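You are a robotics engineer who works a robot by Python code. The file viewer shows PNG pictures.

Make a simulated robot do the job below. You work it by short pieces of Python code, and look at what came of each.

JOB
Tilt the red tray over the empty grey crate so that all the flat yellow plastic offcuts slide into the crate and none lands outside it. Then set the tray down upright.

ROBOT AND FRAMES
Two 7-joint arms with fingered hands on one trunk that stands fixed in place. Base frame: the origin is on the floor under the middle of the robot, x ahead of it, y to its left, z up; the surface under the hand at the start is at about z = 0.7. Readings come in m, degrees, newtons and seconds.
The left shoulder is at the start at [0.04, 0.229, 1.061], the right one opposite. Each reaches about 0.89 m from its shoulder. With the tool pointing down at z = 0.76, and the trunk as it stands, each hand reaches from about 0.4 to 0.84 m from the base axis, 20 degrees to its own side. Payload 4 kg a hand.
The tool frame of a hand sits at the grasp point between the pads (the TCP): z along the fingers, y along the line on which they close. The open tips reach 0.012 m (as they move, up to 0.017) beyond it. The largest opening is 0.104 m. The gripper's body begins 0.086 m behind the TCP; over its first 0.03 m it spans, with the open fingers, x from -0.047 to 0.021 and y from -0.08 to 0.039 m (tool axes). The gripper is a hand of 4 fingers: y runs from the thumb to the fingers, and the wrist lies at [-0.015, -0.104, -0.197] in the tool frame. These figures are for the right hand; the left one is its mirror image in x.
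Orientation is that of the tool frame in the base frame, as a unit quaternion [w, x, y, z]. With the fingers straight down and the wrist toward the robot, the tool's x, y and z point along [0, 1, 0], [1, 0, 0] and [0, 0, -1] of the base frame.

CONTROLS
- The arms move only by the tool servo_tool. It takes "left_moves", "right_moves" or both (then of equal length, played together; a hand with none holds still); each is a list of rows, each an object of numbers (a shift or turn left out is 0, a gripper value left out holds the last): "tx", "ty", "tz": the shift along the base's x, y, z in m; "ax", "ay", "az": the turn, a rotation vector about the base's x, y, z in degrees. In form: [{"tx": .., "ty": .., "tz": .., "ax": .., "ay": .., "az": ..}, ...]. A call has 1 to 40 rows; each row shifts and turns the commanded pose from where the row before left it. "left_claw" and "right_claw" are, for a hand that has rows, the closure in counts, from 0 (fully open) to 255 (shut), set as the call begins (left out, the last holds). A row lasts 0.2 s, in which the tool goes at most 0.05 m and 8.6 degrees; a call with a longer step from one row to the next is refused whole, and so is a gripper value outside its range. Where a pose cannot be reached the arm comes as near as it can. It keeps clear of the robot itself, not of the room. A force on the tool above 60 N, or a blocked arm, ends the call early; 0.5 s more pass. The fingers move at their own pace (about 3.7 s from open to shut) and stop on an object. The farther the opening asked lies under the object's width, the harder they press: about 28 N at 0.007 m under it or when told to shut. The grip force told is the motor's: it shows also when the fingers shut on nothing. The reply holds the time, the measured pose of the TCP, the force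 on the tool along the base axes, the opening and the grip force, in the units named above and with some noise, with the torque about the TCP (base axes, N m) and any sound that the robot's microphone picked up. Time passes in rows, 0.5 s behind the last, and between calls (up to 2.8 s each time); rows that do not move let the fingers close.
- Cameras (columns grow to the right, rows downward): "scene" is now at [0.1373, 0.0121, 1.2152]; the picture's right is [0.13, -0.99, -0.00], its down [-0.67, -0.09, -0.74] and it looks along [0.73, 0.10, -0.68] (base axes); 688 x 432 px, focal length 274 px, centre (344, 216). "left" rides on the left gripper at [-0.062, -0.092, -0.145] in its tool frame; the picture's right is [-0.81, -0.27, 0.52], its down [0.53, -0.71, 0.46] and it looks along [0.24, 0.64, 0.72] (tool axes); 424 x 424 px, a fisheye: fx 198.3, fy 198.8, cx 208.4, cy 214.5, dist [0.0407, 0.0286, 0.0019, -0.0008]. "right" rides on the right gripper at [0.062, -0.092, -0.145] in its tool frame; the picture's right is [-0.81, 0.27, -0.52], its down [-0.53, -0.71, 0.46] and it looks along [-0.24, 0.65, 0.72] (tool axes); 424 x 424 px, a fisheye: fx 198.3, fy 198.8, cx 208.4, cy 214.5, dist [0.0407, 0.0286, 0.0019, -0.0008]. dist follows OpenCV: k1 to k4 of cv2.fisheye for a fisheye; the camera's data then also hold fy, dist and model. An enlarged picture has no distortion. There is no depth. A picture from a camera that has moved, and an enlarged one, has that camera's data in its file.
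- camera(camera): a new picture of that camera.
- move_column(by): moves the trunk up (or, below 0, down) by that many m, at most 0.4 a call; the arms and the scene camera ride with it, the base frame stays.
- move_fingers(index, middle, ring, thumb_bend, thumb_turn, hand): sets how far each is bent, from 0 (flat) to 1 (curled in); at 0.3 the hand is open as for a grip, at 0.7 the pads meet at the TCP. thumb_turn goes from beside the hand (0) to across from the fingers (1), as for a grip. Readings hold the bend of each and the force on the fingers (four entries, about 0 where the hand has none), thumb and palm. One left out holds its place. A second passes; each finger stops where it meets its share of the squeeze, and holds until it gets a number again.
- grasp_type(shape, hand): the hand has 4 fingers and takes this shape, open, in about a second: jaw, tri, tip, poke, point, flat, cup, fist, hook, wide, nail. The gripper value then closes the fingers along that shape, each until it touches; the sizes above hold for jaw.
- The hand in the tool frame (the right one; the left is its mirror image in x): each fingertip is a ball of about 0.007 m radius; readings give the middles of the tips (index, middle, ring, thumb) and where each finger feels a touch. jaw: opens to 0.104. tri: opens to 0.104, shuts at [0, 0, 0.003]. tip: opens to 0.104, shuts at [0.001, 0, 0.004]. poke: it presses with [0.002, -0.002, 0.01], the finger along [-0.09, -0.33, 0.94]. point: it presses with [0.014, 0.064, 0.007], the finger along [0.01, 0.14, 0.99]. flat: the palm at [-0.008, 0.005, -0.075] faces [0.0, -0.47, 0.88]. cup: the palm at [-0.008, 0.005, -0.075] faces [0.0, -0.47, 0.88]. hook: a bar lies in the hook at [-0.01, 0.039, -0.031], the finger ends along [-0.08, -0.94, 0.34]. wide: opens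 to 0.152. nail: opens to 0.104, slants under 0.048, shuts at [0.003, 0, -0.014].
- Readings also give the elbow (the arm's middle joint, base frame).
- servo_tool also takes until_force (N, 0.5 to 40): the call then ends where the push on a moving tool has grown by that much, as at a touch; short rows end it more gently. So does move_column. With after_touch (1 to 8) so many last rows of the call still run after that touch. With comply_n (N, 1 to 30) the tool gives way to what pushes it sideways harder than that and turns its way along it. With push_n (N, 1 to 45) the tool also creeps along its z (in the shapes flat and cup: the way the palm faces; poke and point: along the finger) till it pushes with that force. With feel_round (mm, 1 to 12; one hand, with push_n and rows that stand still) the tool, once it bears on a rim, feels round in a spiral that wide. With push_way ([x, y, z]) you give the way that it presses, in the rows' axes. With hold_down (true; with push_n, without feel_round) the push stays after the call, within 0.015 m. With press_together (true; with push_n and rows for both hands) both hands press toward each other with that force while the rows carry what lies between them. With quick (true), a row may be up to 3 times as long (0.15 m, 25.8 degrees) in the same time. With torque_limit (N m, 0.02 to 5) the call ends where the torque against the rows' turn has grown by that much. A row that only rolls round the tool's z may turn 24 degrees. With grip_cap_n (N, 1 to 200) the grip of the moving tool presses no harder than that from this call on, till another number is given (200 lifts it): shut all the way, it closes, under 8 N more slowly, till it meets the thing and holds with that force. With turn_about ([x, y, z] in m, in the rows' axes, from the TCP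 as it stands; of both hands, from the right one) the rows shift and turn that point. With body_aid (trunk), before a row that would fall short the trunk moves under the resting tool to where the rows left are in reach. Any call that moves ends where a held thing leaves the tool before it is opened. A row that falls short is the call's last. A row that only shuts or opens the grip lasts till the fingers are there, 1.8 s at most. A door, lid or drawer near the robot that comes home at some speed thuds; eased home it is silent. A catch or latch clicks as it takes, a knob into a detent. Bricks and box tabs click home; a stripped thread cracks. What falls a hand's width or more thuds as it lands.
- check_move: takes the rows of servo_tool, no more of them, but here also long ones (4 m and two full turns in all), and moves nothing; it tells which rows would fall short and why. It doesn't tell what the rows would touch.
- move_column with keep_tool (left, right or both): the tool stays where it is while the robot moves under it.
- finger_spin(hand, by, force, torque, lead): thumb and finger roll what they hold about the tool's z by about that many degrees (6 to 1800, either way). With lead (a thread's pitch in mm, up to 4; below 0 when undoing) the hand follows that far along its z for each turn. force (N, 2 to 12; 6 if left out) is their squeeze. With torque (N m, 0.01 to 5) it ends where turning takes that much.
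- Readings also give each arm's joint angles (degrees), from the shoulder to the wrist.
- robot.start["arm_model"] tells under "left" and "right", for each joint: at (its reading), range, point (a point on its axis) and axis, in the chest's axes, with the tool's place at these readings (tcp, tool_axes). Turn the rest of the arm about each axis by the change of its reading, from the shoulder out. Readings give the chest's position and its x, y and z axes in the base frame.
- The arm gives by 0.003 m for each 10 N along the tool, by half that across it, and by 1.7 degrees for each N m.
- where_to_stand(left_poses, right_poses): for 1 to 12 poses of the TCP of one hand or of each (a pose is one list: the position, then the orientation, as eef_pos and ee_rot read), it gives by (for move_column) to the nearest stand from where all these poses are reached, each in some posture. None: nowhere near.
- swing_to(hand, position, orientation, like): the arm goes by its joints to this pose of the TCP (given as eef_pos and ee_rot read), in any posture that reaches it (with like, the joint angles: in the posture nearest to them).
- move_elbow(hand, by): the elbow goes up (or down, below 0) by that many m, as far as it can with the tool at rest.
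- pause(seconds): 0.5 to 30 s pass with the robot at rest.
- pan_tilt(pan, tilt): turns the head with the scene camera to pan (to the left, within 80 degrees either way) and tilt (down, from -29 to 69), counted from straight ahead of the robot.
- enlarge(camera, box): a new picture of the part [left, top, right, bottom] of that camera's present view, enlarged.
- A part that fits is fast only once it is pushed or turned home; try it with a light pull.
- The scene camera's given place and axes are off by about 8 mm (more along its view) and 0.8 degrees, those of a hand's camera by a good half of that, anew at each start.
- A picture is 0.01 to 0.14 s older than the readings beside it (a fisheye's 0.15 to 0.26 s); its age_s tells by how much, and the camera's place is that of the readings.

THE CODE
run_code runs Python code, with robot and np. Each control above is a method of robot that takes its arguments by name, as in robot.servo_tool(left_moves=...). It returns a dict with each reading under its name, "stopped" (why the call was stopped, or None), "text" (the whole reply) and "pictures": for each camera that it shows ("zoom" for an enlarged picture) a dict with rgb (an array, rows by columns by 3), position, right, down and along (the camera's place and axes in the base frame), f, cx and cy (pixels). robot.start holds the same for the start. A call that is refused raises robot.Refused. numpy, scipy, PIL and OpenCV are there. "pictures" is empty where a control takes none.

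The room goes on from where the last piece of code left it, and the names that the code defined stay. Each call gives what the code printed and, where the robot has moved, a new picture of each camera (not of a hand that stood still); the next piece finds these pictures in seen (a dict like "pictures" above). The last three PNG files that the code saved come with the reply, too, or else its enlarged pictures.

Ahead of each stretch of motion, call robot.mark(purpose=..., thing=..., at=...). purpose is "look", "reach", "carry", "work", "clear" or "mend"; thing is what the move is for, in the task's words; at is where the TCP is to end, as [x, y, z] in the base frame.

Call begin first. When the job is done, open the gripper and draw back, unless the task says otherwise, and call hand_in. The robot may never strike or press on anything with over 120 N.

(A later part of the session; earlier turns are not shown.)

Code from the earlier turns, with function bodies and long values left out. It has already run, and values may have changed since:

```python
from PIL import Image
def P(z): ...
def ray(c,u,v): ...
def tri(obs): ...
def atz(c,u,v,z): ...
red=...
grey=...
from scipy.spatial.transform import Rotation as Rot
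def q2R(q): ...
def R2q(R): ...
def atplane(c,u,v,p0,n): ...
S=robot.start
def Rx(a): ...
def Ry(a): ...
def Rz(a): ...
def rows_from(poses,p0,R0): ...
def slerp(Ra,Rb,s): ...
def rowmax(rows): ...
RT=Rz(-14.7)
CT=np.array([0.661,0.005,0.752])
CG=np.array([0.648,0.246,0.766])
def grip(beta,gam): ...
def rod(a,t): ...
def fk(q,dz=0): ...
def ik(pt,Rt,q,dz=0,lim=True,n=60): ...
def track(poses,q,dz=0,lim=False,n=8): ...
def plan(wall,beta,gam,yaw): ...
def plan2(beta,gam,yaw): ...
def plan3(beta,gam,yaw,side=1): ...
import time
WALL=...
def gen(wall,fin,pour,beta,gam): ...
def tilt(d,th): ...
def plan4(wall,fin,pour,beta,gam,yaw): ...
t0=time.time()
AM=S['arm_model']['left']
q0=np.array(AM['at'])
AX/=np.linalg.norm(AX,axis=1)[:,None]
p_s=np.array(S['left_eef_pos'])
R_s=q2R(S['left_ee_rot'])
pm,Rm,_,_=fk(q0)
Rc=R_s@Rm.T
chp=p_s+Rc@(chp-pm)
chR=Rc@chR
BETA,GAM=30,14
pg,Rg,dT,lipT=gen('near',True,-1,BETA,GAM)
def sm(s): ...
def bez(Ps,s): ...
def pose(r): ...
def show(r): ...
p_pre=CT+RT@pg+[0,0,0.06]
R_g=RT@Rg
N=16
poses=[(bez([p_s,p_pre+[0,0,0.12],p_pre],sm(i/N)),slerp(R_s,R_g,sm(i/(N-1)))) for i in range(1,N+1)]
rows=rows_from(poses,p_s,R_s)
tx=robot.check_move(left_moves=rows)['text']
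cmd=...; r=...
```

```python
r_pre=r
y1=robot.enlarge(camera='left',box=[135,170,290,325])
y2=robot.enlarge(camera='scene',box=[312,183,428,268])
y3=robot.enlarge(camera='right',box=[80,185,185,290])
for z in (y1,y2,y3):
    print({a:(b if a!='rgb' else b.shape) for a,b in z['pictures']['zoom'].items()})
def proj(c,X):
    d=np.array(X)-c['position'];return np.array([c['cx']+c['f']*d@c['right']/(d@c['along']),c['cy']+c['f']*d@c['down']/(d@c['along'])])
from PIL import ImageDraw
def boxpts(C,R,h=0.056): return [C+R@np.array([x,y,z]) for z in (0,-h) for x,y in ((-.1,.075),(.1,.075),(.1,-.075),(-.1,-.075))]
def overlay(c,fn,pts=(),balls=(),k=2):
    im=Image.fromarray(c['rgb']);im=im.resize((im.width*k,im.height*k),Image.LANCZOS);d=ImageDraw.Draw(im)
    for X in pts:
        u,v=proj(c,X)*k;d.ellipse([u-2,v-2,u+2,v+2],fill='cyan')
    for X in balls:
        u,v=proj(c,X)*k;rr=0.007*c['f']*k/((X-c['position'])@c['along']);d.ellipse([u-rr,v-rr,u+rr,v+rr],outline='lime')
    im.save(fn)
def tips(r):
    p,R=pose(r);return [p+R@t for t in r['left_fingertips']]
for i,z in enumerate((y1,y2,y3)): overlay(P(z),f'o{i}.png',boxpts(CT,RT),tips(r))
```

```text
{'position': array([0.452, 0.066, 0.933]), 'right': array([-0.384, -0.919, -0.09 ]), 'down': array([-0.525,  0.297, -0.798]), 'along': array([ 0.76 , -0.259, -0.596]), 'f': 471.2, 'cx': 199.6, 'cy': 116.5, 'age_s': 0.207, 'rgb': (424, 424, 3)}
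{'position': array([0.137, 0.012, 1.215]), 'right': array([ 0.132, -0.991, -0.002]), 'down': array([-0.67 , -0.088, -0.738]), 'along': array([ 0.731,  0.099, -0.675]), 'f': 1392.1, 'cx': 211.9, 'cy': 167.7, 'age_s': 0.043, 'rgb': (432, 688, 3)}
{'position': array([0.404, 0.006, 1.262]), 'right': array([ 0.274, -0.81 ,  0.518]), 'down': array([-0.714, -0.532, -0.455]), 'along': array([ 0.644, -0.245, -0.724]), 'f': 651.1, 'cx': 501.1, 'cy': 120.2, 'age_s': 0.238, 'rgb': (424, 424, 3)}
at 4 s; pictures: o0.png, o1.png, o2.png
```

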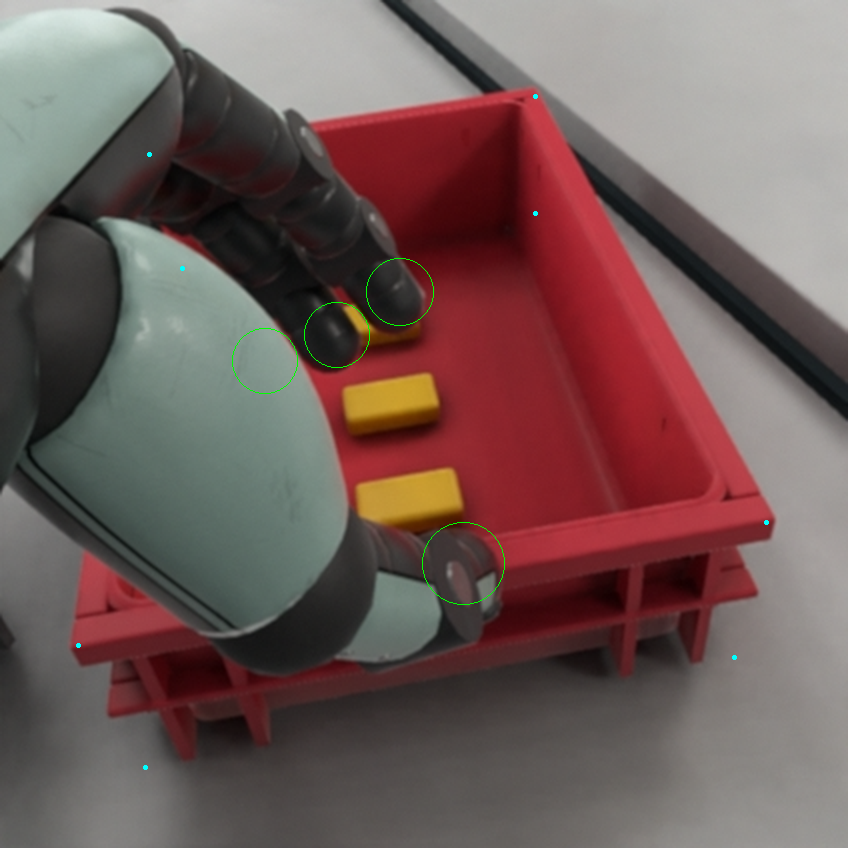

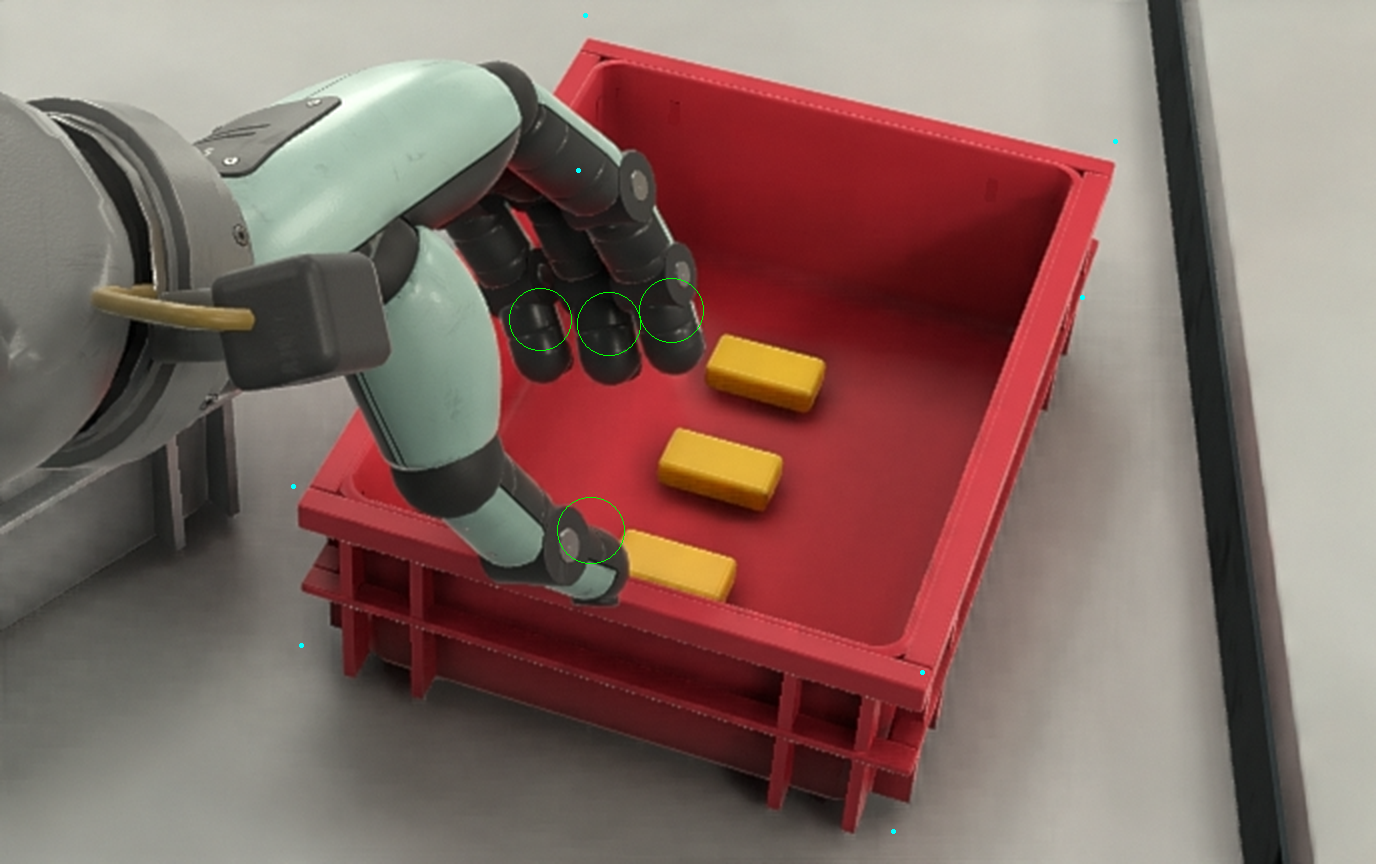

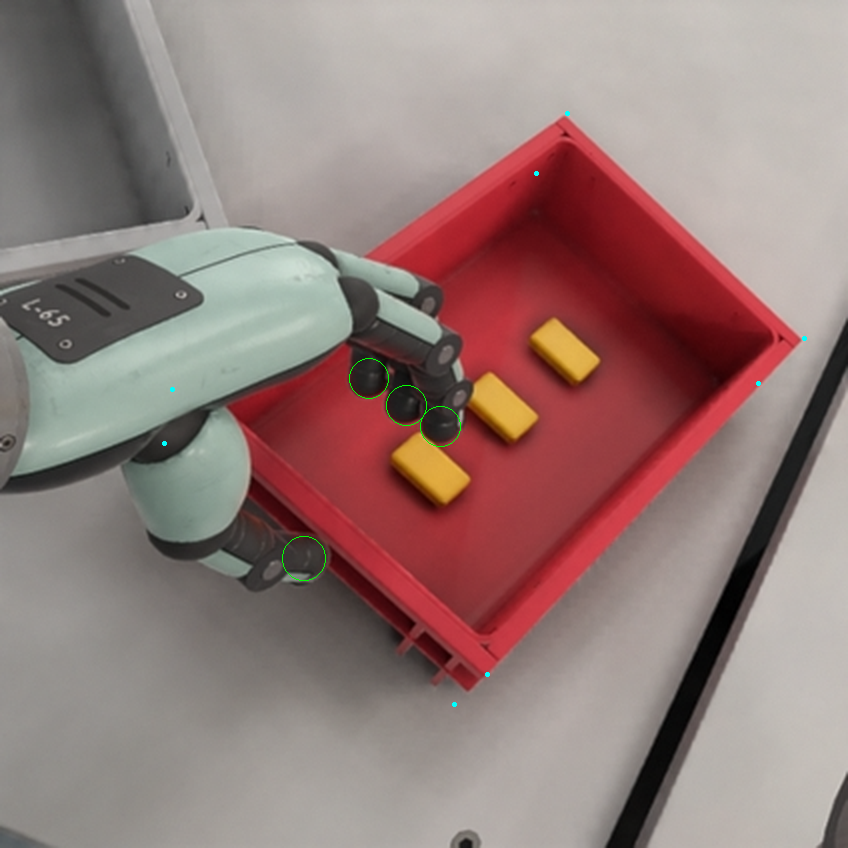

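```python
from scipy.optimize import least_squares
np.set_printoptions(precision=4,suppress=True,linewidth=160)
def corr(c,o):
    B=np.c_[c['right'],c['down'],c['along']];B2=B@Rot.from_rotvec(o[3:]).as_matrix()
    d=dict(c);d['position']=c['position']+B@o[:3];d['right'],d['down'],d['along']=B2.T;return d
obs=[]
for i,k in enumerate(['NL','FL','FR','NR']):
    for ci,o in enumerate(red[k]): obs.append((ci,o[0],('r',i),np.array(o[1:])+.5,1))
for i,k in enumerate(['N','L','F','R']):
    for ci,o in enumerate(grey[k]): obs.append((ci,o[0],('g',i),np.array(o[1:])+.5,1))
T_=tips(r_pre)
for ci,c,L in ((2,P(y1),[(('r',0),71,649),(('r',3),773,517),(('r',2),535,89),(('t',0),399,293),(('t',1),333,340)]),
 (0,P(y2),[(('r',0),298,507),(('r',1),588,39),(('r',2),1115,164),(('r',3),927,688),(('t',0),675,344),(('t',1),609,354),(('t',2),542,353),(('t',3),596,570)]),
 (1,P(y3),[(('r',1),564,116),(('r',2),801,341),(('r',3),483,676),(('t',0),440,426),(('t',1),406,405),(('t',2),369,378),(('t',3),304,559)])):
    for k,u,v in L: obs.append((ci,c,k,np.array([u,v])/2,1.5 if k[0]=='t' else 1))
def corners(x):
    return [x[:3]+Rz(x[3])@np.array([a*x[4]/2,b*x[5]/2,0]) for a,b in ((-1,1),(1,1),(1,-1),(-1,-1))]
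def res(x):
    O=x[:18].reshape(3,6);D={'r':corners(x[18:24]),'g':corners(x[24:30]),'t':T_}
    e=[(proj(corr(c,O[ci]),D[k[0]][k[1]])-uv)/s for ci,c,k,uv,s in obs]
    return np.r_[np.concatenate(e),O[0]/np.array([.006]*3+[.01]*3),(O[1:]/np.array([.003]*3+[.006]*3)).ravel()]
sol=least_squares(res,np.r_[np.zeros(18),CT,-14.7,.2,.15,CG,49.8,.2,.15],x_scale='jac')
OFF=sol.x[:18].reshape(3,6);sd=np.sqrt(np.diag(np.linalg.inv(sol.jac.T@sol.jac)))
print(OFF,sol.x[18:24],sd[18:24],sol.x[24:],np.abs(sol.fun).max(),sep='\n')
CT=sol.x[18:21].copy();YT=sol.x[21];RT=Rz(YT);CG=sol.x[24:27].copy();YG=sol.x[27];LT,WT=sol.x[22:24];LG,WG=sol.x[28:30]
cl=corr(P(y1),OFF[2]);cs=corr(P(y2),OFF[0])
for nm,a,b in [('flange bot NR',(771,538),(924,710)),('rib NR top',(758,591),(911,768)),('rib NL top',(108,712),(302,585)),('foot R',(697,661),(849,831)),('foot R2',(626,675),(774,808)),('foot L',(188,758),(349,675))]:
    X,e=tri([(cl,a[0]/2,a[1]/2),(cs,b[0]/2,b[1]/2)]);print(nm,RT.T@(X-CT),e,RT.T@(atplane(cl,a[0]/2,a[1]/2,CT-RT[:,0]*LT/2,RT[:,0])-CT))
print('inner edge',RT.T@(atz(cl,300,258,CT[2])-CT),'wall foot',RT.T@(atz(cl,250,330,CT[2]-0.055)-CT))
```

```text
[[-0.0025 -0.0018 -0.0021  0.0088  0.0024  0.0012]
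 [ 0.0012 -0.0003 -0.0016 -0.0005 -0.0004  0.0023]
 [-0.0007 -0.0012 -0.0002  0.0006  0.0078  0.0008]]
[  0.6555   0.0052   0.7604 -14.7621   0.1965   0.1476]
[0.001  0.0004 0.001  0.132  0.0008 0.0005]
[ 0.6438  0.2428  0.7736 49.7287  0.1982  0.1471]
2.347761133436393
flange bot NR [-0.0986 -0.074  -0.0063] [0.0002, 0.0002] [-0.0983 -0.0743 -0.0071]
rib NR top [-0.0992 -0.0736 -0.0253] [0.0001, 0.0001] [-0.0983 -0.0743 -0.0272]
rib NL top [-0.0992  0.0735 -0.0257] [0.0003, 0.0003] [-0.0983  0.0737 -0.0272]
foot R [-0.0986 -0.0624 -0.0534] [0.0002, 0.0002] [-0.0983 -0.0626 -0.0535]
foot R2 [-0.0985 -0.0446 -0.0536] [0.0002, 0.0002] [-0.0983 -0.0447 -0.0538]
foot L [-0.0982  0.0623 -0.0539] [0.0003, 0.0003] [-0.0983  0.062  -0.0537]
inner edge [-0.0903 -0.0385  0.    ] wall foot [-0.0881 -0.0157 -0.055 ]
at 4 s; pictures: none, as the robot has not moved
```

```python
views={}
for ci,c,k,uv,s in obs: views.setdefault(tuple(np.round(c['position'],4)),len(views))
print(views)
def res2(x,pri):
    O=x[:18].reshape(3,6);V=x[30:].reshape(-1,6);D={'r':corners(x[18:24]),'g':corners(x[24:30]),'t':[t+V[-1,:3] for t in T_]}
    e=[(proj(corr(c,O[ci]+V[views[tuple(np.round(c['position'],4))]]),D[k[0]][k[1]])-uv)/s for ci,c,k,uv,s in obs]
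    return np.r_[np.concatenate(e),O[0]/np.array([.006]*3+[.01]*3),(O[1:]/np.array([.003]*3+[.006]*3)).ravel(),(V/np.array([.0008]*3+[.0015]*3)).ravel(),pri*(x[22:24]-[.2,.15])/.0003]
for pri in (0,1):
    s2=least_squares(res2,np.r_[sol.x,np.zeros(6*(len(views)+1))],x_scale='jac',args=(pri,));sd=np.sqrt(np.diag(np.linalg.inv(s2.jac.T@s2.jac)))
    print(pri,2*s2.cost,s2.x[18:24],sd[18:24],s2.x[24:30],s2.x[:18].reshape(3,6),s2.x[30:].reshape(-1,6),sep='\n')
    if pri==0: sol2=s2
```

```text
{(np.float64(0.1373), np.float64(0.0121), np.float64(1.2152)): 0, (np.float64(0.4034), np.float64(0.0064), np.float64(1.2639)): 1, (np.float64(0.4218), np.float64(0.2825), np.float64(1.1828)): 2, (np.float64(0.4524), np.float64(0.0664), np.float64(0.9333)): 3, (np.float64(0.1373), np.float64(0.0121), np.float64(1.2153)): 4, (np.float64(0.4043), np.float64(0.0062), np.float64(1.2621)): 5}
0
38.14923630523345
[  0.6553   0.0057   0.7604 -14.7822   0.196    0.1472]
[0.0014 0.0009 0.0014 0.1727 0.0009 0.0007]
[ 0.6434  0.243   0.7738 49.7231  0.1979  0.1467]
[[-0.0024 -0.0013 -0.0002  0.0094  0.0017  0.0023]
 [ 0.0001 -0.0002 -0.0005 -0.0004 -0.0002  0.0019]
 [ 0.0001 -0.0013 -0.     -0.0002  0.005   0.0024]]
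[[-0.0003  0.0001 -0.0002  0.0001 -0.0001 -0.0003]
 [-0.0002 -0.0002 -0.      0.0001 -0.0003  0.0004]
 [ 0.0005 -0.0003 -0.0004  0.0001  0.0003 -0.0006]
 [-0.0004  0.0002  0.0004 -0.0001  0.      0.0007]
 [ 0.0002 -0.0002  0.0002  0.0001  0.0001  0.0004]
 [ 0.0002  0.0002 -0.     -0.0002  0.0003 -0.0003]
 [-0.0002  0.0002  0.0001  0.      0.      0.    ]]
1
56.841057393290185
[  0.6591   0.0052   0.7567 -14.7824   0.1998   0.1497]
[0.0011 0.0009 0.0011 0.1722 0.0003 0.0003]
[ 0.6458  0.2454  0.7713 49.7458  0.2     0.1484]
[[-0.0037 -0.0005 -0.0057  0.01    0.0033  0.0019]
 [ 0.0003 -0.0003 -0.0044  0.0021  0.0036  0.001 ]
 [-0.0009 -0.0005 -0.0003  0.0006  0.0032  0.0018]]
[[-0.0002  0.0002 -0.0001  0.0001 -0.     -0.0003]
 [-0.0001 -0.0003 -0.0001  0.0002 -0.0002  0.0005]
 [-0.0004 -0.0001 -0.0007  0.0001 -0.0004 -0.0008]
 [ 0.0003  0.      0.0007 -0.      0.0006  0.0009]
 [ 0.0002 -0.0002 -0.      0.0001  0.0001  0.0004]
 [ 0.0001  0.0003 -0.0002 -0.0001  0.0004 -0.0004]
 [ 0.0002  0.0003 -0.0006  0.      0.      0.    ]]
at 4 s; pictures: none, as the robot has not moved
```

```python
x=sol2.x;OFF=x[:18].reshape(3,6)
CT=np.array([0.656,0.0055,0.7597]);YT=-14.78;RT=Rz(YT);LT,WT,HT=0.1965,0.1475,0.054
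CG=np.array([0.644,0.2435,0.7735]);YG=49.7;LG,WG=0.198,0.147
pg=np.array([-0.092,-0.002,-0.016])-Rg@np.array([0,0,0.0035])
p_g=CT+RT@pg;R_g=RT@Rg
p0=(cmd[0]+pose(r_pre)[0])/2;R0=cmd[1]
N=5
poses=[(p0+(p_g-p0)*sm(i/N),slerp(R0,R_g,sm(i/N))) for i in range(1,N+1)]
robot.mark(purpose='reach',thing='red tray',at=p_g.tolist())
r=robot.servo_tool(left_moves=rows_from(poses,p0,R0),left_claw=165);show(r);cmd=poses[-1];print(cmd[0])
y1=robot.enlarge(camera='left',box=[105,130,315,340])
y2=robot.enlarge(camera='scene',box=[312,195,428,280])
for i,(z,o) in enumerate(((y1,2),(y2,0))): overlay(corr(P(z),OFF[o]),f'o{i}.png',corners(np.r_[CT,YT,LT,WT]),tips(r))
print([RT.T@(t-CT) for t in tips(r)])
```

```text
stopped None
time: 5.6
left_eef_pos: [0.5651, 0.0268, 0.7451]
left_ee_rot: [0.249, 0.739, 0.612, -0.13]
left_contact_force: [0.2, 0.0, -0.5]
left_wrist_torque: [-0.01, -0.01, 0.02]
left_grip_width: 0.0353
left_grip_force: 0.1
left_shape: jaw
left_bend: [0.56, 0.56, 0.56, 0.57, 1.0]
left_finger forces: [0.0, 0.1, 0.0, 0.0, 0.0, 0.1]
left_fingertips: [[-0.0059, 0.0254, 0.0044], [0.0112, 0.0261, 0.0038], [0.0266, 0.0262, -0.0001], [0.0005, -0.0258, 0.0028]]
left_joint angles: [33.8, 31.4, -47.0, 108.8, 29.7, -51.7, 55.9]
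left_elbow: [0.2288, 0.3852, 0.8177]
left joints allow a turn about the tool's z of: [30.0, -140.0]
trunk travel left (down, up): [-0.266, 0.241]
chest position: [0.0133, -0.0001, 1.0608]
chest axes: [[0.9999, -0.0002, -0.0136], [0.0002, 1.0, 0.0], [0.0136, 0.0, 0.9999]]
head pan, tilt: [7.6, 41.7]
[0.5661 0.0289 0.7466]
[array([-0.0676, -0.0067, -0.0101]), array([-0.0671,  0.0086, -0.0179]), array([-0.0681,  0.0238, -0.0223]), array([-0.1177, -0.0067, -0.0226])]
at 6 s; pictures: scene, left, o0.png, o1.png
```

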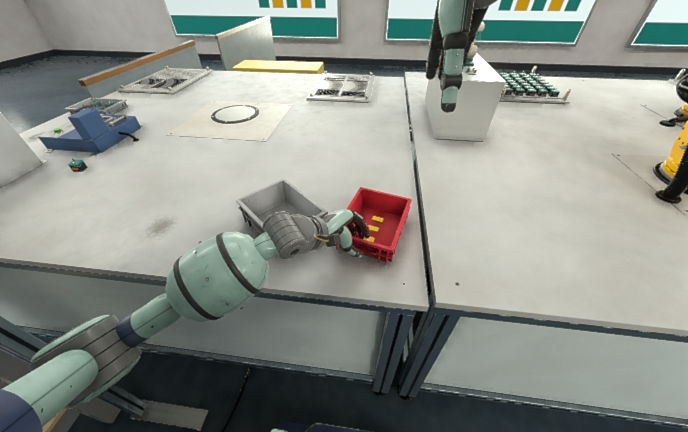

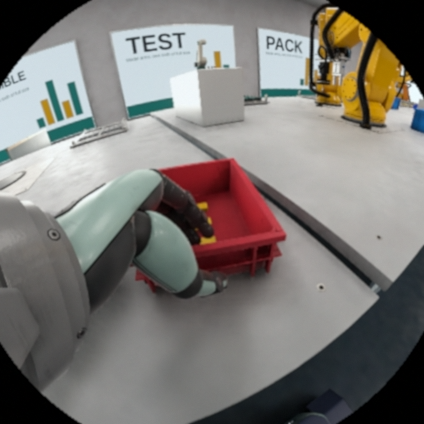

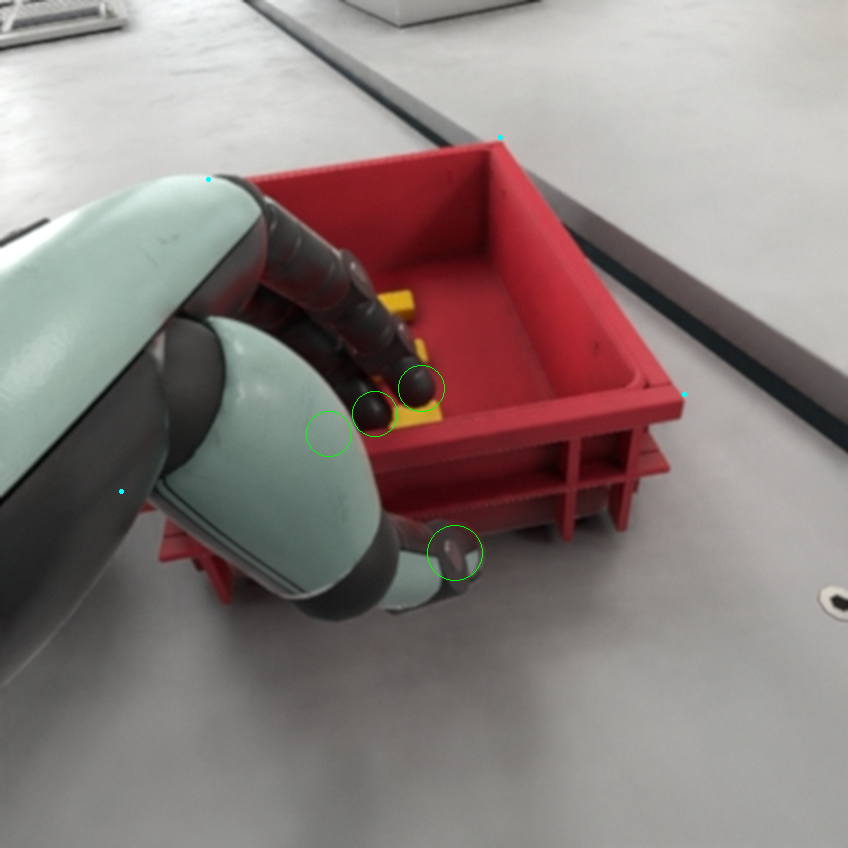

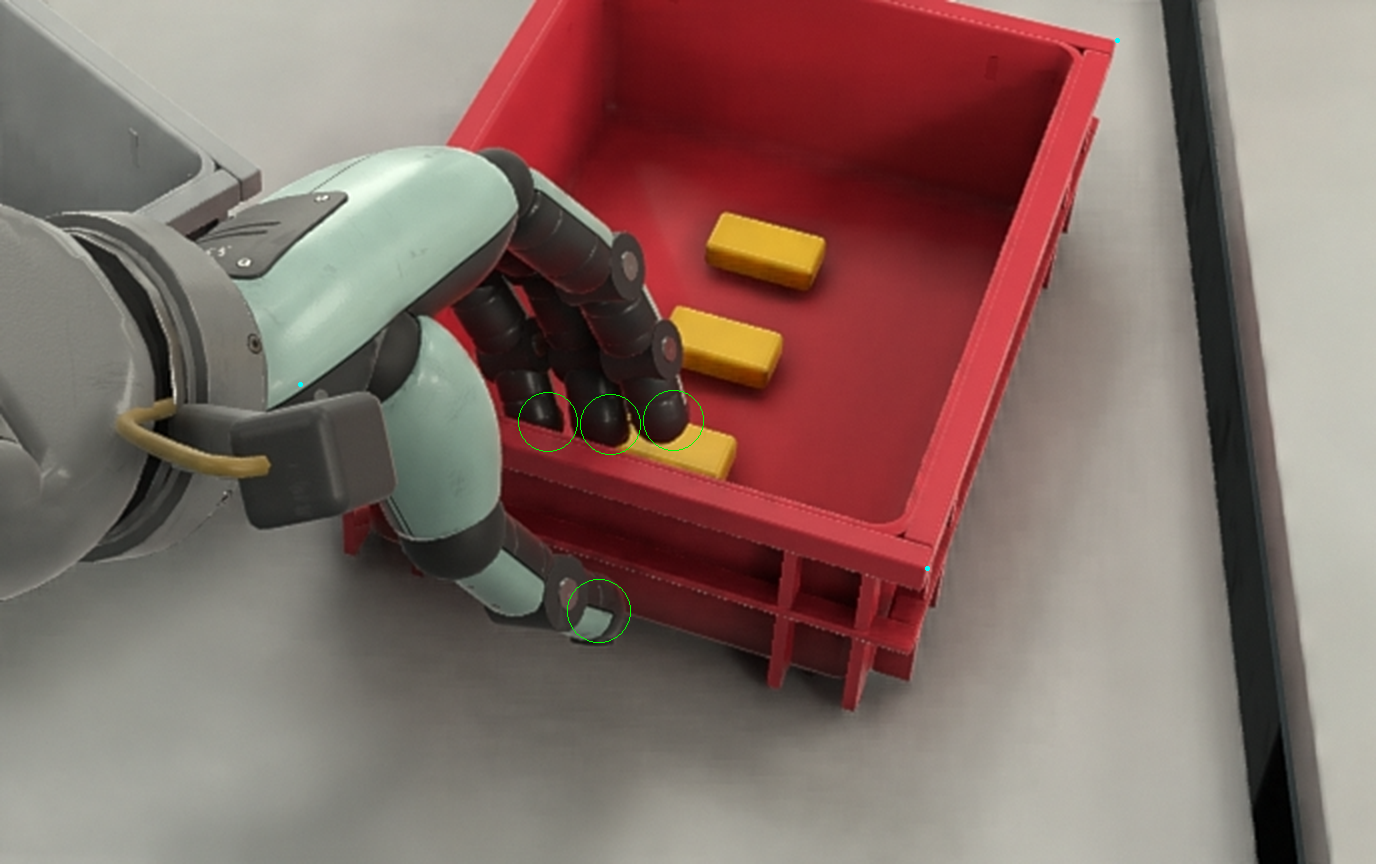

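```python
Z=dict(tx=0,ty=0,tz=0,ax=0,ay=0,az=0)
robot.mark(purpose='reach',thing='red tray',at=p_g.tolist())
r=robot.servo_tool(left_moves=[Z,Z],left_claw=255);show(r)
def look(r,bl=[105,130,315,340],bs=[312,180,428,280],C=None,R=None):
    global y1,y2
    y1=robot.enlarge(camera='left',box=bl);y2=robot.enlarge(camera='scene',box=bs)
    C=CT if C is None else C;R=RT if R is None else R
    pts=[C+R@np.array([a*LT/2,b*WT/2,0]) for a,b in ((-1,1),(1,1),(1,-1),(-1,-1))]
    for i,(z,o) in enumerate(((y1,2),(y2,0))): overlay(corr(P(z),OFF[o]),f'o{i}.png',pts,tips(r))
look(r);r_grip=r
print([RT.T@(t-CT) for t in tips(r)])
```

```text
stopped None
time: 8.2
left_eef_pos: [0.5652, 0.027, 0.7447]
left_ee_rot: [0.251, 0.74, 0.61, -0.129]
left_contact_force: [-1.1, 0.0, -0.1]
left_mean force: [0.12, -0.33, 0.39]
left_wrist_torque: [-0.01, -0.27, -0.1]
left_grip_width: 0.0
left_grip_force: 27.9
left_shape: jaw
left_bend: [0.71, 0.7, 0.7, 0.7, 1.0]
left_finger forces: [13.8, 9.2, 5.4, 0.0, 29.4, 0.0]
left_fingertips: [[-0.0071, 0.005, 0.0033], [0.0123, 0.0057, 0.0043], [0.0282, 0.0073, 0.0014], [-0.0004, -0.0066, 0.002]]
left_touch: [[-0.007, 0.0002, 0.003], [0.0115, 0.002, 0.0031], [0.0271, 0.0022, 0.0005], [-0.0006, -0.0038, -0.0028]]
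left_joint angles: [33.6, 31.5, -47.0, 108.8, 29.4, -51.1, 55.6]
left_elbow: [0.2265, 0.389, 0.8171]
left joints allow a turn about the tool's z of: [30.0, -140.0]
trunk travel left (down, up): [-0.266, 0.241]
chest position: [0.013, -0.0001, 1.0609]
chest axes: [[0.9999, 0.0, -0.0133], [0.0, 1.0, 0.0], [0.0133, 0.0, 0.9999]]
head pan, tilt: [7.6, 41.7]
[array([-0.0876, -0.0095, -0.0132]), array([-0.0867,  0.0069, -0.0235]), array([-0.0858,  0.0223, -0.0286]), array([-0.0992, -0.0045, -0.0179])]
at 8 s; pictures: scene, left, o0.png, o1.png
```

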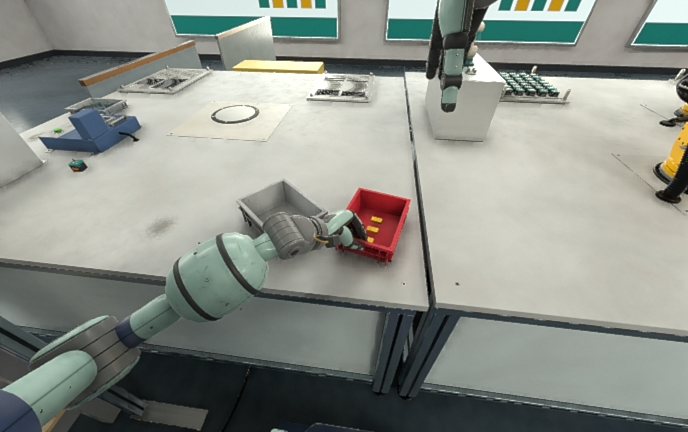

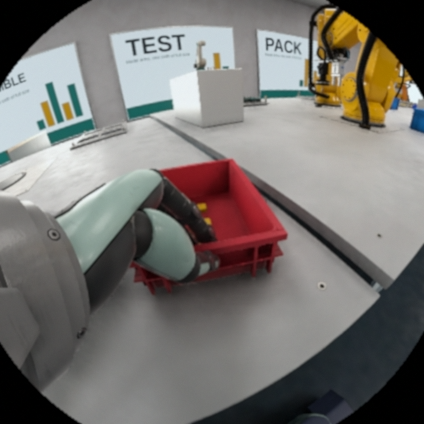

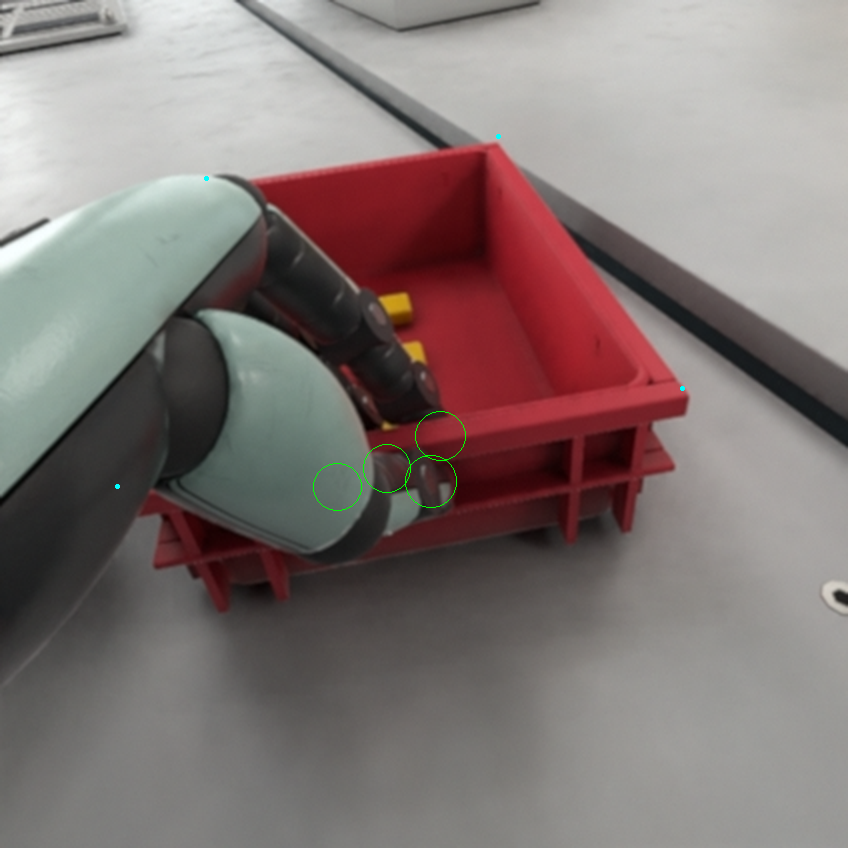

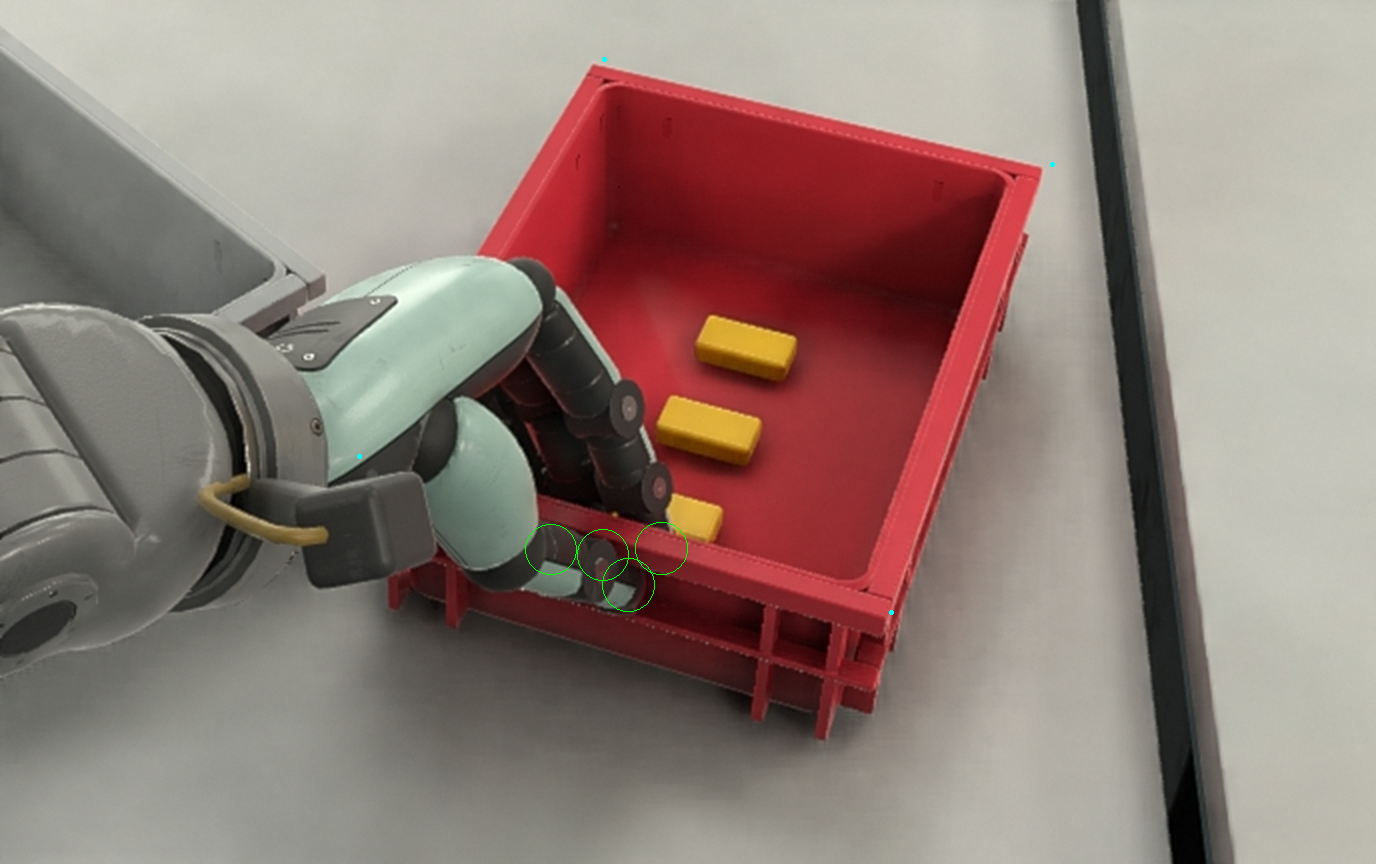

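```python
p0,R0=pose(r_grip)
p1=p0+[0.0,0.005,0.10];R1=RT@Ry(-4)@RT.T@R0
N=9
poses=[(p0+(p1-p0)*sm(i/N),slerp(R0,R1,sm(i/N))) for i in range(1,N+1)]
robot.mark(purpose='carry',thing='red tray',at=p1.tolist())
r=robot.servo_tool(left_moves=rows_from(poses,p0,R0));show(r);cmd=poses[-1];r_lift=r
p,R=pose(r);Rt=R@R0.T@RT;Ct=p+R@R0.T@(CT-p0)
look(r,bs=[312,125,440,245],C=Ct,R=Rt)
y3=robot.enlarge(camera='right',box=[70,150,210,290]);overlay(corr(P(y3),OFF[1]),'o2.png',[Ct+Rt@np.array([a*LT/2,b*WT/2,0]) for a,b in ((-1,1),(1,1),(1,-1),(-1,-1))],tips(r))
```

```text
stopped None
time: 11.1
left_eef_pos: [0.5652, 0.0328, 0.8463]
left_ee_rot: [0.274, 0.742, 0.602, -0.111]
left_contact_force: [0.9, 0.5, -1.4]
left_wrist_torque: [0.0, 0.12, 0.0]
left_grip_width: 0.0
left_grip_force: 28.2
left_shape: jaw
left_bend: [0.68, 0.71, 0.72, 0.72, 1.0]
left_finger forces: [18.7, 7.8, 1.6, 0.0, 27.4, 0.1]
left_fingertips: [[-0.006, 0.0092, 0.0037], [0.0098, 0.0043, 0.0035], [0.0262, -0.0007, -0.0012], [-0.0018, -0.0049, 0.0024]]
left_touch: [[-0.0062, 0.006, 0.0016], [0.0077, 0.0001, 0.0008], [0.0252, -0.0044, -0.0045], [-0.0017, -0.0009, 0.0043]]
left_joint angles: [41.0, 33.3, -43.7, 117.1, 34.0, -60.5, 58.5]
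left_elbow: [0.2548, 0.398, 0.8484]
left joints allow a turn about the tool's z of: [40.0, -120.0]
trunk travel left (down, up): [-0.266, 0.241]
chest position: [0.0134, -0.0001, 1.0611]
chest axes: [[0.9999, 0.0001, -0.0137], [-0.0001, 1.0, 0.0], [0.0137, 0.0, 0.9999]]
head pan, tilt: [7.6, 41.7]
at 11 s; pictures: scene, left, o0.png, o1.png, o2.png
```

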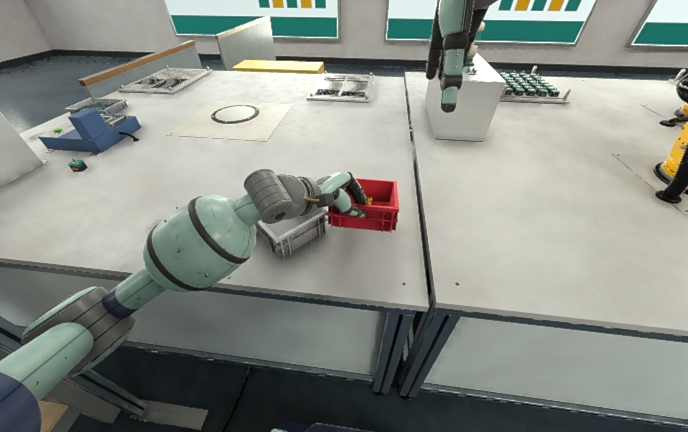

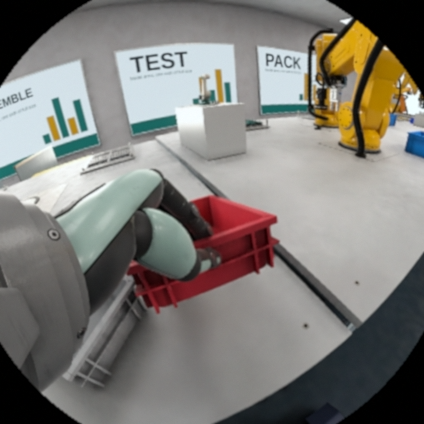

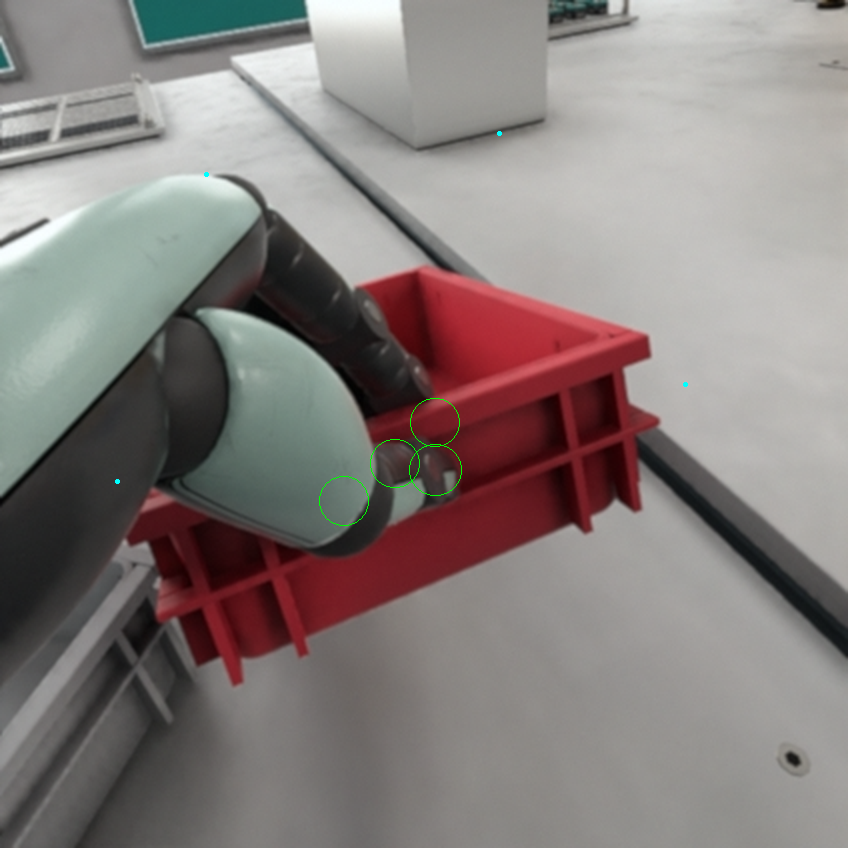

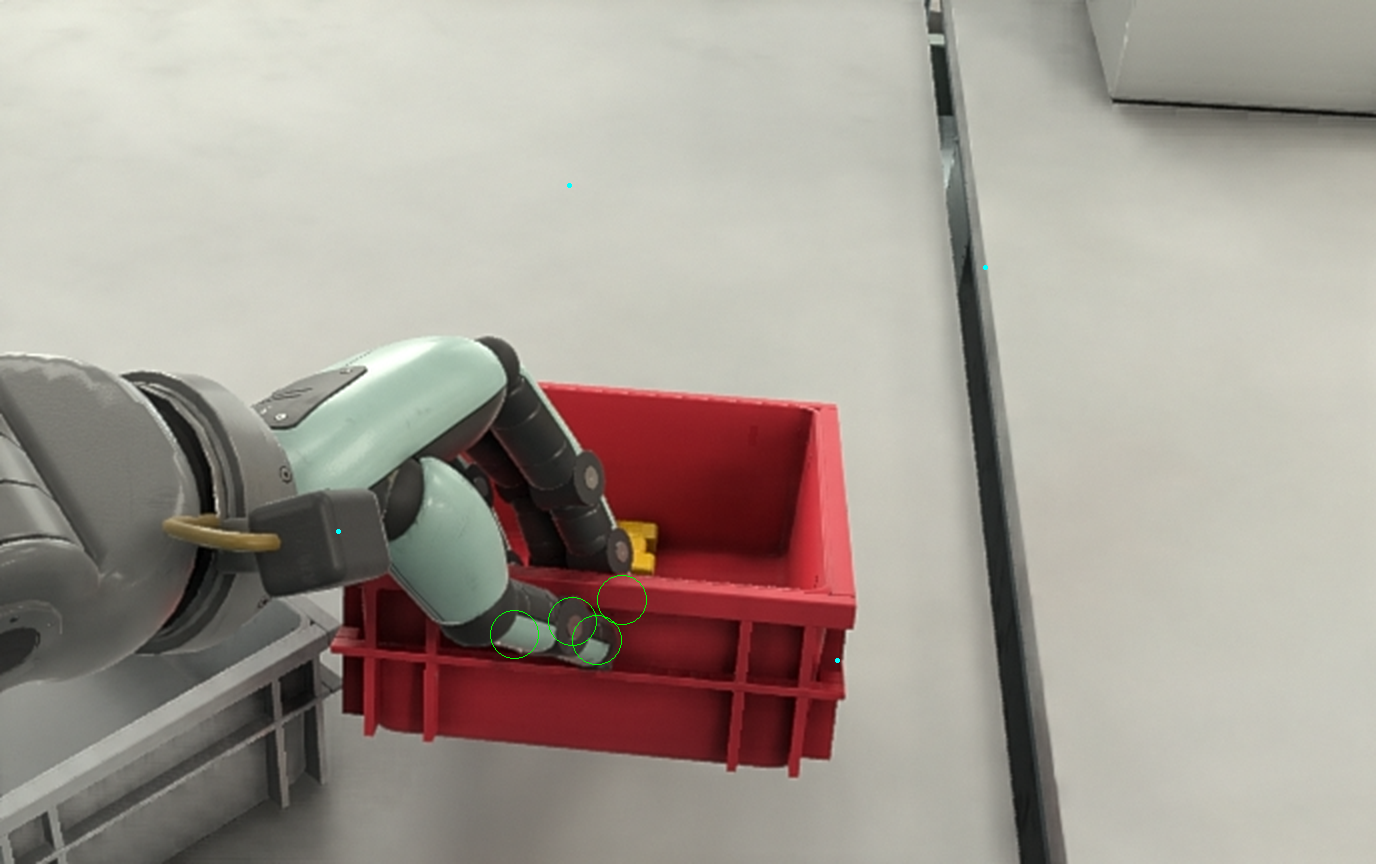

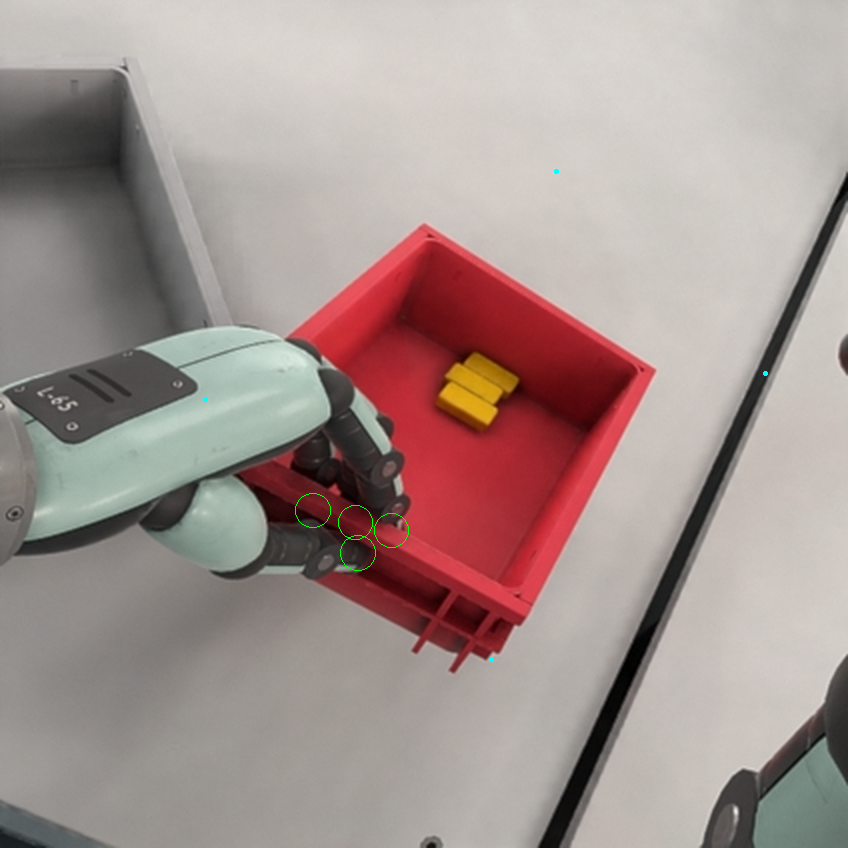

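```python
a_,b_=LT/2,WT/2
KP={'NL':(-a_,b_,0),'FL':(a_,b_,0),'FR':(a_,-b_,0),'NR':(-a_,-b_,0),'ribNR':(-a_,-b_,-.027),'ribNL':(-a_,b_,-.027),'ribFR':(a_,-b_,-.027),'ribFL':(a_,b_,-.027),'fR':(-a_,-.0625,-.0537),'fR2':(-a_,-.0446,-.0537),'fL':(-a_,.0622,-.0537),'fL2':(-a_,.0446,-.0537)}
def fit(views,C,R,r):
    def f(x):
        Rx_=Rot.from_rotvec(x[3:]).as_matrix()@R
        return np.concatenate([proj(corr(P(z),OFF[o]),x[:3]+Rx_@np.array(KP[k]))-np.array(uv)/2 for z,o,D in views for k,uv in D.items()])
    s=least_squares(f,np.r_[C,0,0,0]);C=s.x[:3];R=Rot.from_rotvec(s.x[3:]).as_matrix()@R
    p,Rh=pose(r)
    print('res',np.abs(s.fun).max(),'C',C,'ypr',Rot.from_matrix(R).as_euler('ZYX',degrees=True))
    print('bottom z',[round((C+R@np.array([a*.093,b*.068,-HT]))[2],4) for a,b in ((-1,1),(1,1),(1,-1),(-1,-1))])
    print('tcp in tray',R.T@(p-C),'slip rotvec (tool)',np.degrees(Rot.from_matrix(Rh.T@R@Rg).as_rotvec()))
    print('tips in tray',np.array([R.T@(t-C) for t in tips(r)]))
    print('touch in tray',[R.T@(p+Rh@np.array(t)-C) for t in r['left_touch'] if t is not None and len(t)==3])
    return C,R,R.T@(p-C),R.T@Rh
C1,R1t,pg1,Rg1=fit([(y1,2,dict(NR=(648,336),FR=(423,267),ribNR=(660,420),ribNL=(157,615),fR=(638,512),fR2=(588,532),fL=(238,685),fL2=(304,656))),
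(y2,0,dict(NR=(856,604),FR=(837,405),ribNR=(845,693),ribNL=(331,646),fR=(794,776),fR2=(731,770),fL=(369,736),fL2=(429,741))),
(y3,1,dict(FL=(424,223),FR=(656,371),NR=(528,614)))],Ct,Rt,r_lift)
```

```text
res 1.9287824223565053 C [0.657  0.0321 0.8309] ypr [-1.1345 18.2655 -0.6385]
bottom z [np.float64(0.808), np.float64(0.7497), np.float64(0.7512), np.float64(0.8095)]
tcp in tray [-0.092  -0.001  -0.0141] slip rotvec (tool) [ 12.1541   2.9213 -22.6286]
tips in tray [[-0.0851 -0.009  -0.0094]
 [-0.0832  0.0049 -0.0181]
 [-0.0832  0.0218 -0.0238]
 [-0.0957 -0.0032 -0.0179]]
touch in tray [array([-0.0887, -0.0077, -0.0096]), array([-0.0886,  0.0051, -0.0176]), array([-0.088 ,  0.0231, -0.023 ]), array([-0.0915, -0.0046, -0.0171])]
at 11 s; pictures: none, as the robot has not moved
```

```python
t0_=pose(r_grip)[1].T@np.array(r_grip['left_wrist_torque']);t1_=pose(r_lift)[1].T@np.array(r_lift['left_wrist_torque'])
print(t0_,t1_)
slip1=np.degrees(Rot.from_matrix(Rg1.T@Rg).as_rotvec());print(slip1)
com=np.array([0.005,0,-0.035])
def trayR(Rh,slip): return Rh@Rot.from_rotvec(np.radians(slip)).as_matrix()@Rg.T
def predslip(Rh):
    s=slip1.copy()
    for i in range(30):
        t=Rh.T@np.cross(trayR(Rh,s)@(com-pg1),[0,0,-1.4])
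        s=0.5*s+0.5*np.array([slip1[0]*(t[0]-t0_[0])/(t1_[0]-t0_[0]),slip1[1],slip1[2]*(t[2]-t0_[2])/(t1_[2]-t0_[2])])
    return s
def handR(Rt):
    Rh=Rt@Rg1
    for i in range(15): Rh=Rt@Rg@Rot.from_rotvec(np.radians(predslip(Rh))).as_matrix().T
    return Rh
def ypr(y,p,r): return Rz(y)@Ry(p)@Rx(r)
EDGE=np.array([[x,y,z] for x in np.linspace(-a_,a_,11) for y in np.linspace(-b_,b_,9) for z in (0,-HT/2,-HT) if abs(x)>a_-1e-6 or abs(y)>b_-1e-6])
RGc=Rz(YG)
def clear(p,Rt,pgx):
    X=(EDGE-pgx)@Rt.T+p;L=(X-CG)@RGc
    d=np.linalg.norm(np.maximum(np.c_[np.abs(L[:,0])-LG/2,np.abs(L[:,1])-WG/2,L[:,2]],0),axis=1)
    return round(float(d.min()),3),round(float(X[:,2].min()),3)
spout=np.array([0.07,-0.066,0.0])
YP=-65
dP=Rz(YP)@np.array([0,-1.,0])
for rl,h in ((30,0.11),(55,0.095),(80,0.07),(100,0.045),(115,0.035),(130,0.035),(140,0.035)):
    Rt=ypr(YP,18,rl);Rh=handR(Rt);p=CG-0.012*dP+[0,0,h]+Rt@(pg1-spout)
    print(rl,'slip',predslip(Rh).round(0),'tcp',p,'cam',p+Rh@[-0.062,-0.092,-0.145],'wrist',p+Rh@[0.015,-0.104,-0.197],clear(p,Rt,pg1),clear(p,trayR(Rh,slip1),pg1),Rot.from_matrix(trayR(Rh,slip1)).as_euler('ZYX',degrees=True).round(0))
```

```text
[-0.1789  0.0038  0.2258] [ 0.0999 -0.015  -0.0648]
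[ 12.1541   2.9213 -22.6286]
30 slip [ 13.   3. -19.] tcp [0.6498 0.4093 0.9528] cam [0.5804 0.5159 1.0837] wrist [0.6564 0.5446 1.1303] (0.053, 0.827) (0.054, 0.828) [-61.  18.  30.]
55 slip [ 12.   3. -15.] tcp [0.64   0.3962 0.9615] cam [0.5306 0.4875 1.0757] wrist [0.5849 0.5008 1.1509] (0.051, 0.824) (0.058, 0.832) [-58.  15.  54.]
80 slip [ 11.   3. -12.] tcp [0.6207 0.3816 0.9521] cam [0.48   0.466  1.0322] wrist [0.5022 0.4626 1.1232] (0.045, 0.819) (0.064, 0.837) [-57.  11.  79.]
100 slip [  9.   3. -10.] tcp [0.6008 0.3707 0.9318] cam [0.4462 0.4568 0.9766] wrist [0.4391 0.441  1.0687] (0.029, 0.803) (0.06, 0.833) [-57.   8.  98.]
115 slip [ 8.  3. -9.] tcp [0.5849 0.3638 0.9203] cam [0.428  0.4555 0.9373] wrist [0.3988 0.4318 1.0231] (0.02, 0.793) (0.057, 0.83) [-59.   5. 112.]
130 slip [ 6.  3. -8.] tcp [0.5694 0.3586 0.9145] cam [0.4171 0.4589 0.9049] wrist [0.3675 0.4292 0.9787] (0.021, 0.794) (0.063, 0.836) [-61.   4. 127.]
140 slip [ 5.  3. -9.] tcp [0.5597 0.3562 0.9086] cam [0.4144 0.4637 0.883 ] wrist [0.3528 0.4313 0.9457] (0.022, 0.795) (0.065, 0.839) [-63.   3. 137.]
at 11 s; pictures: none, as the robot has not moved
```

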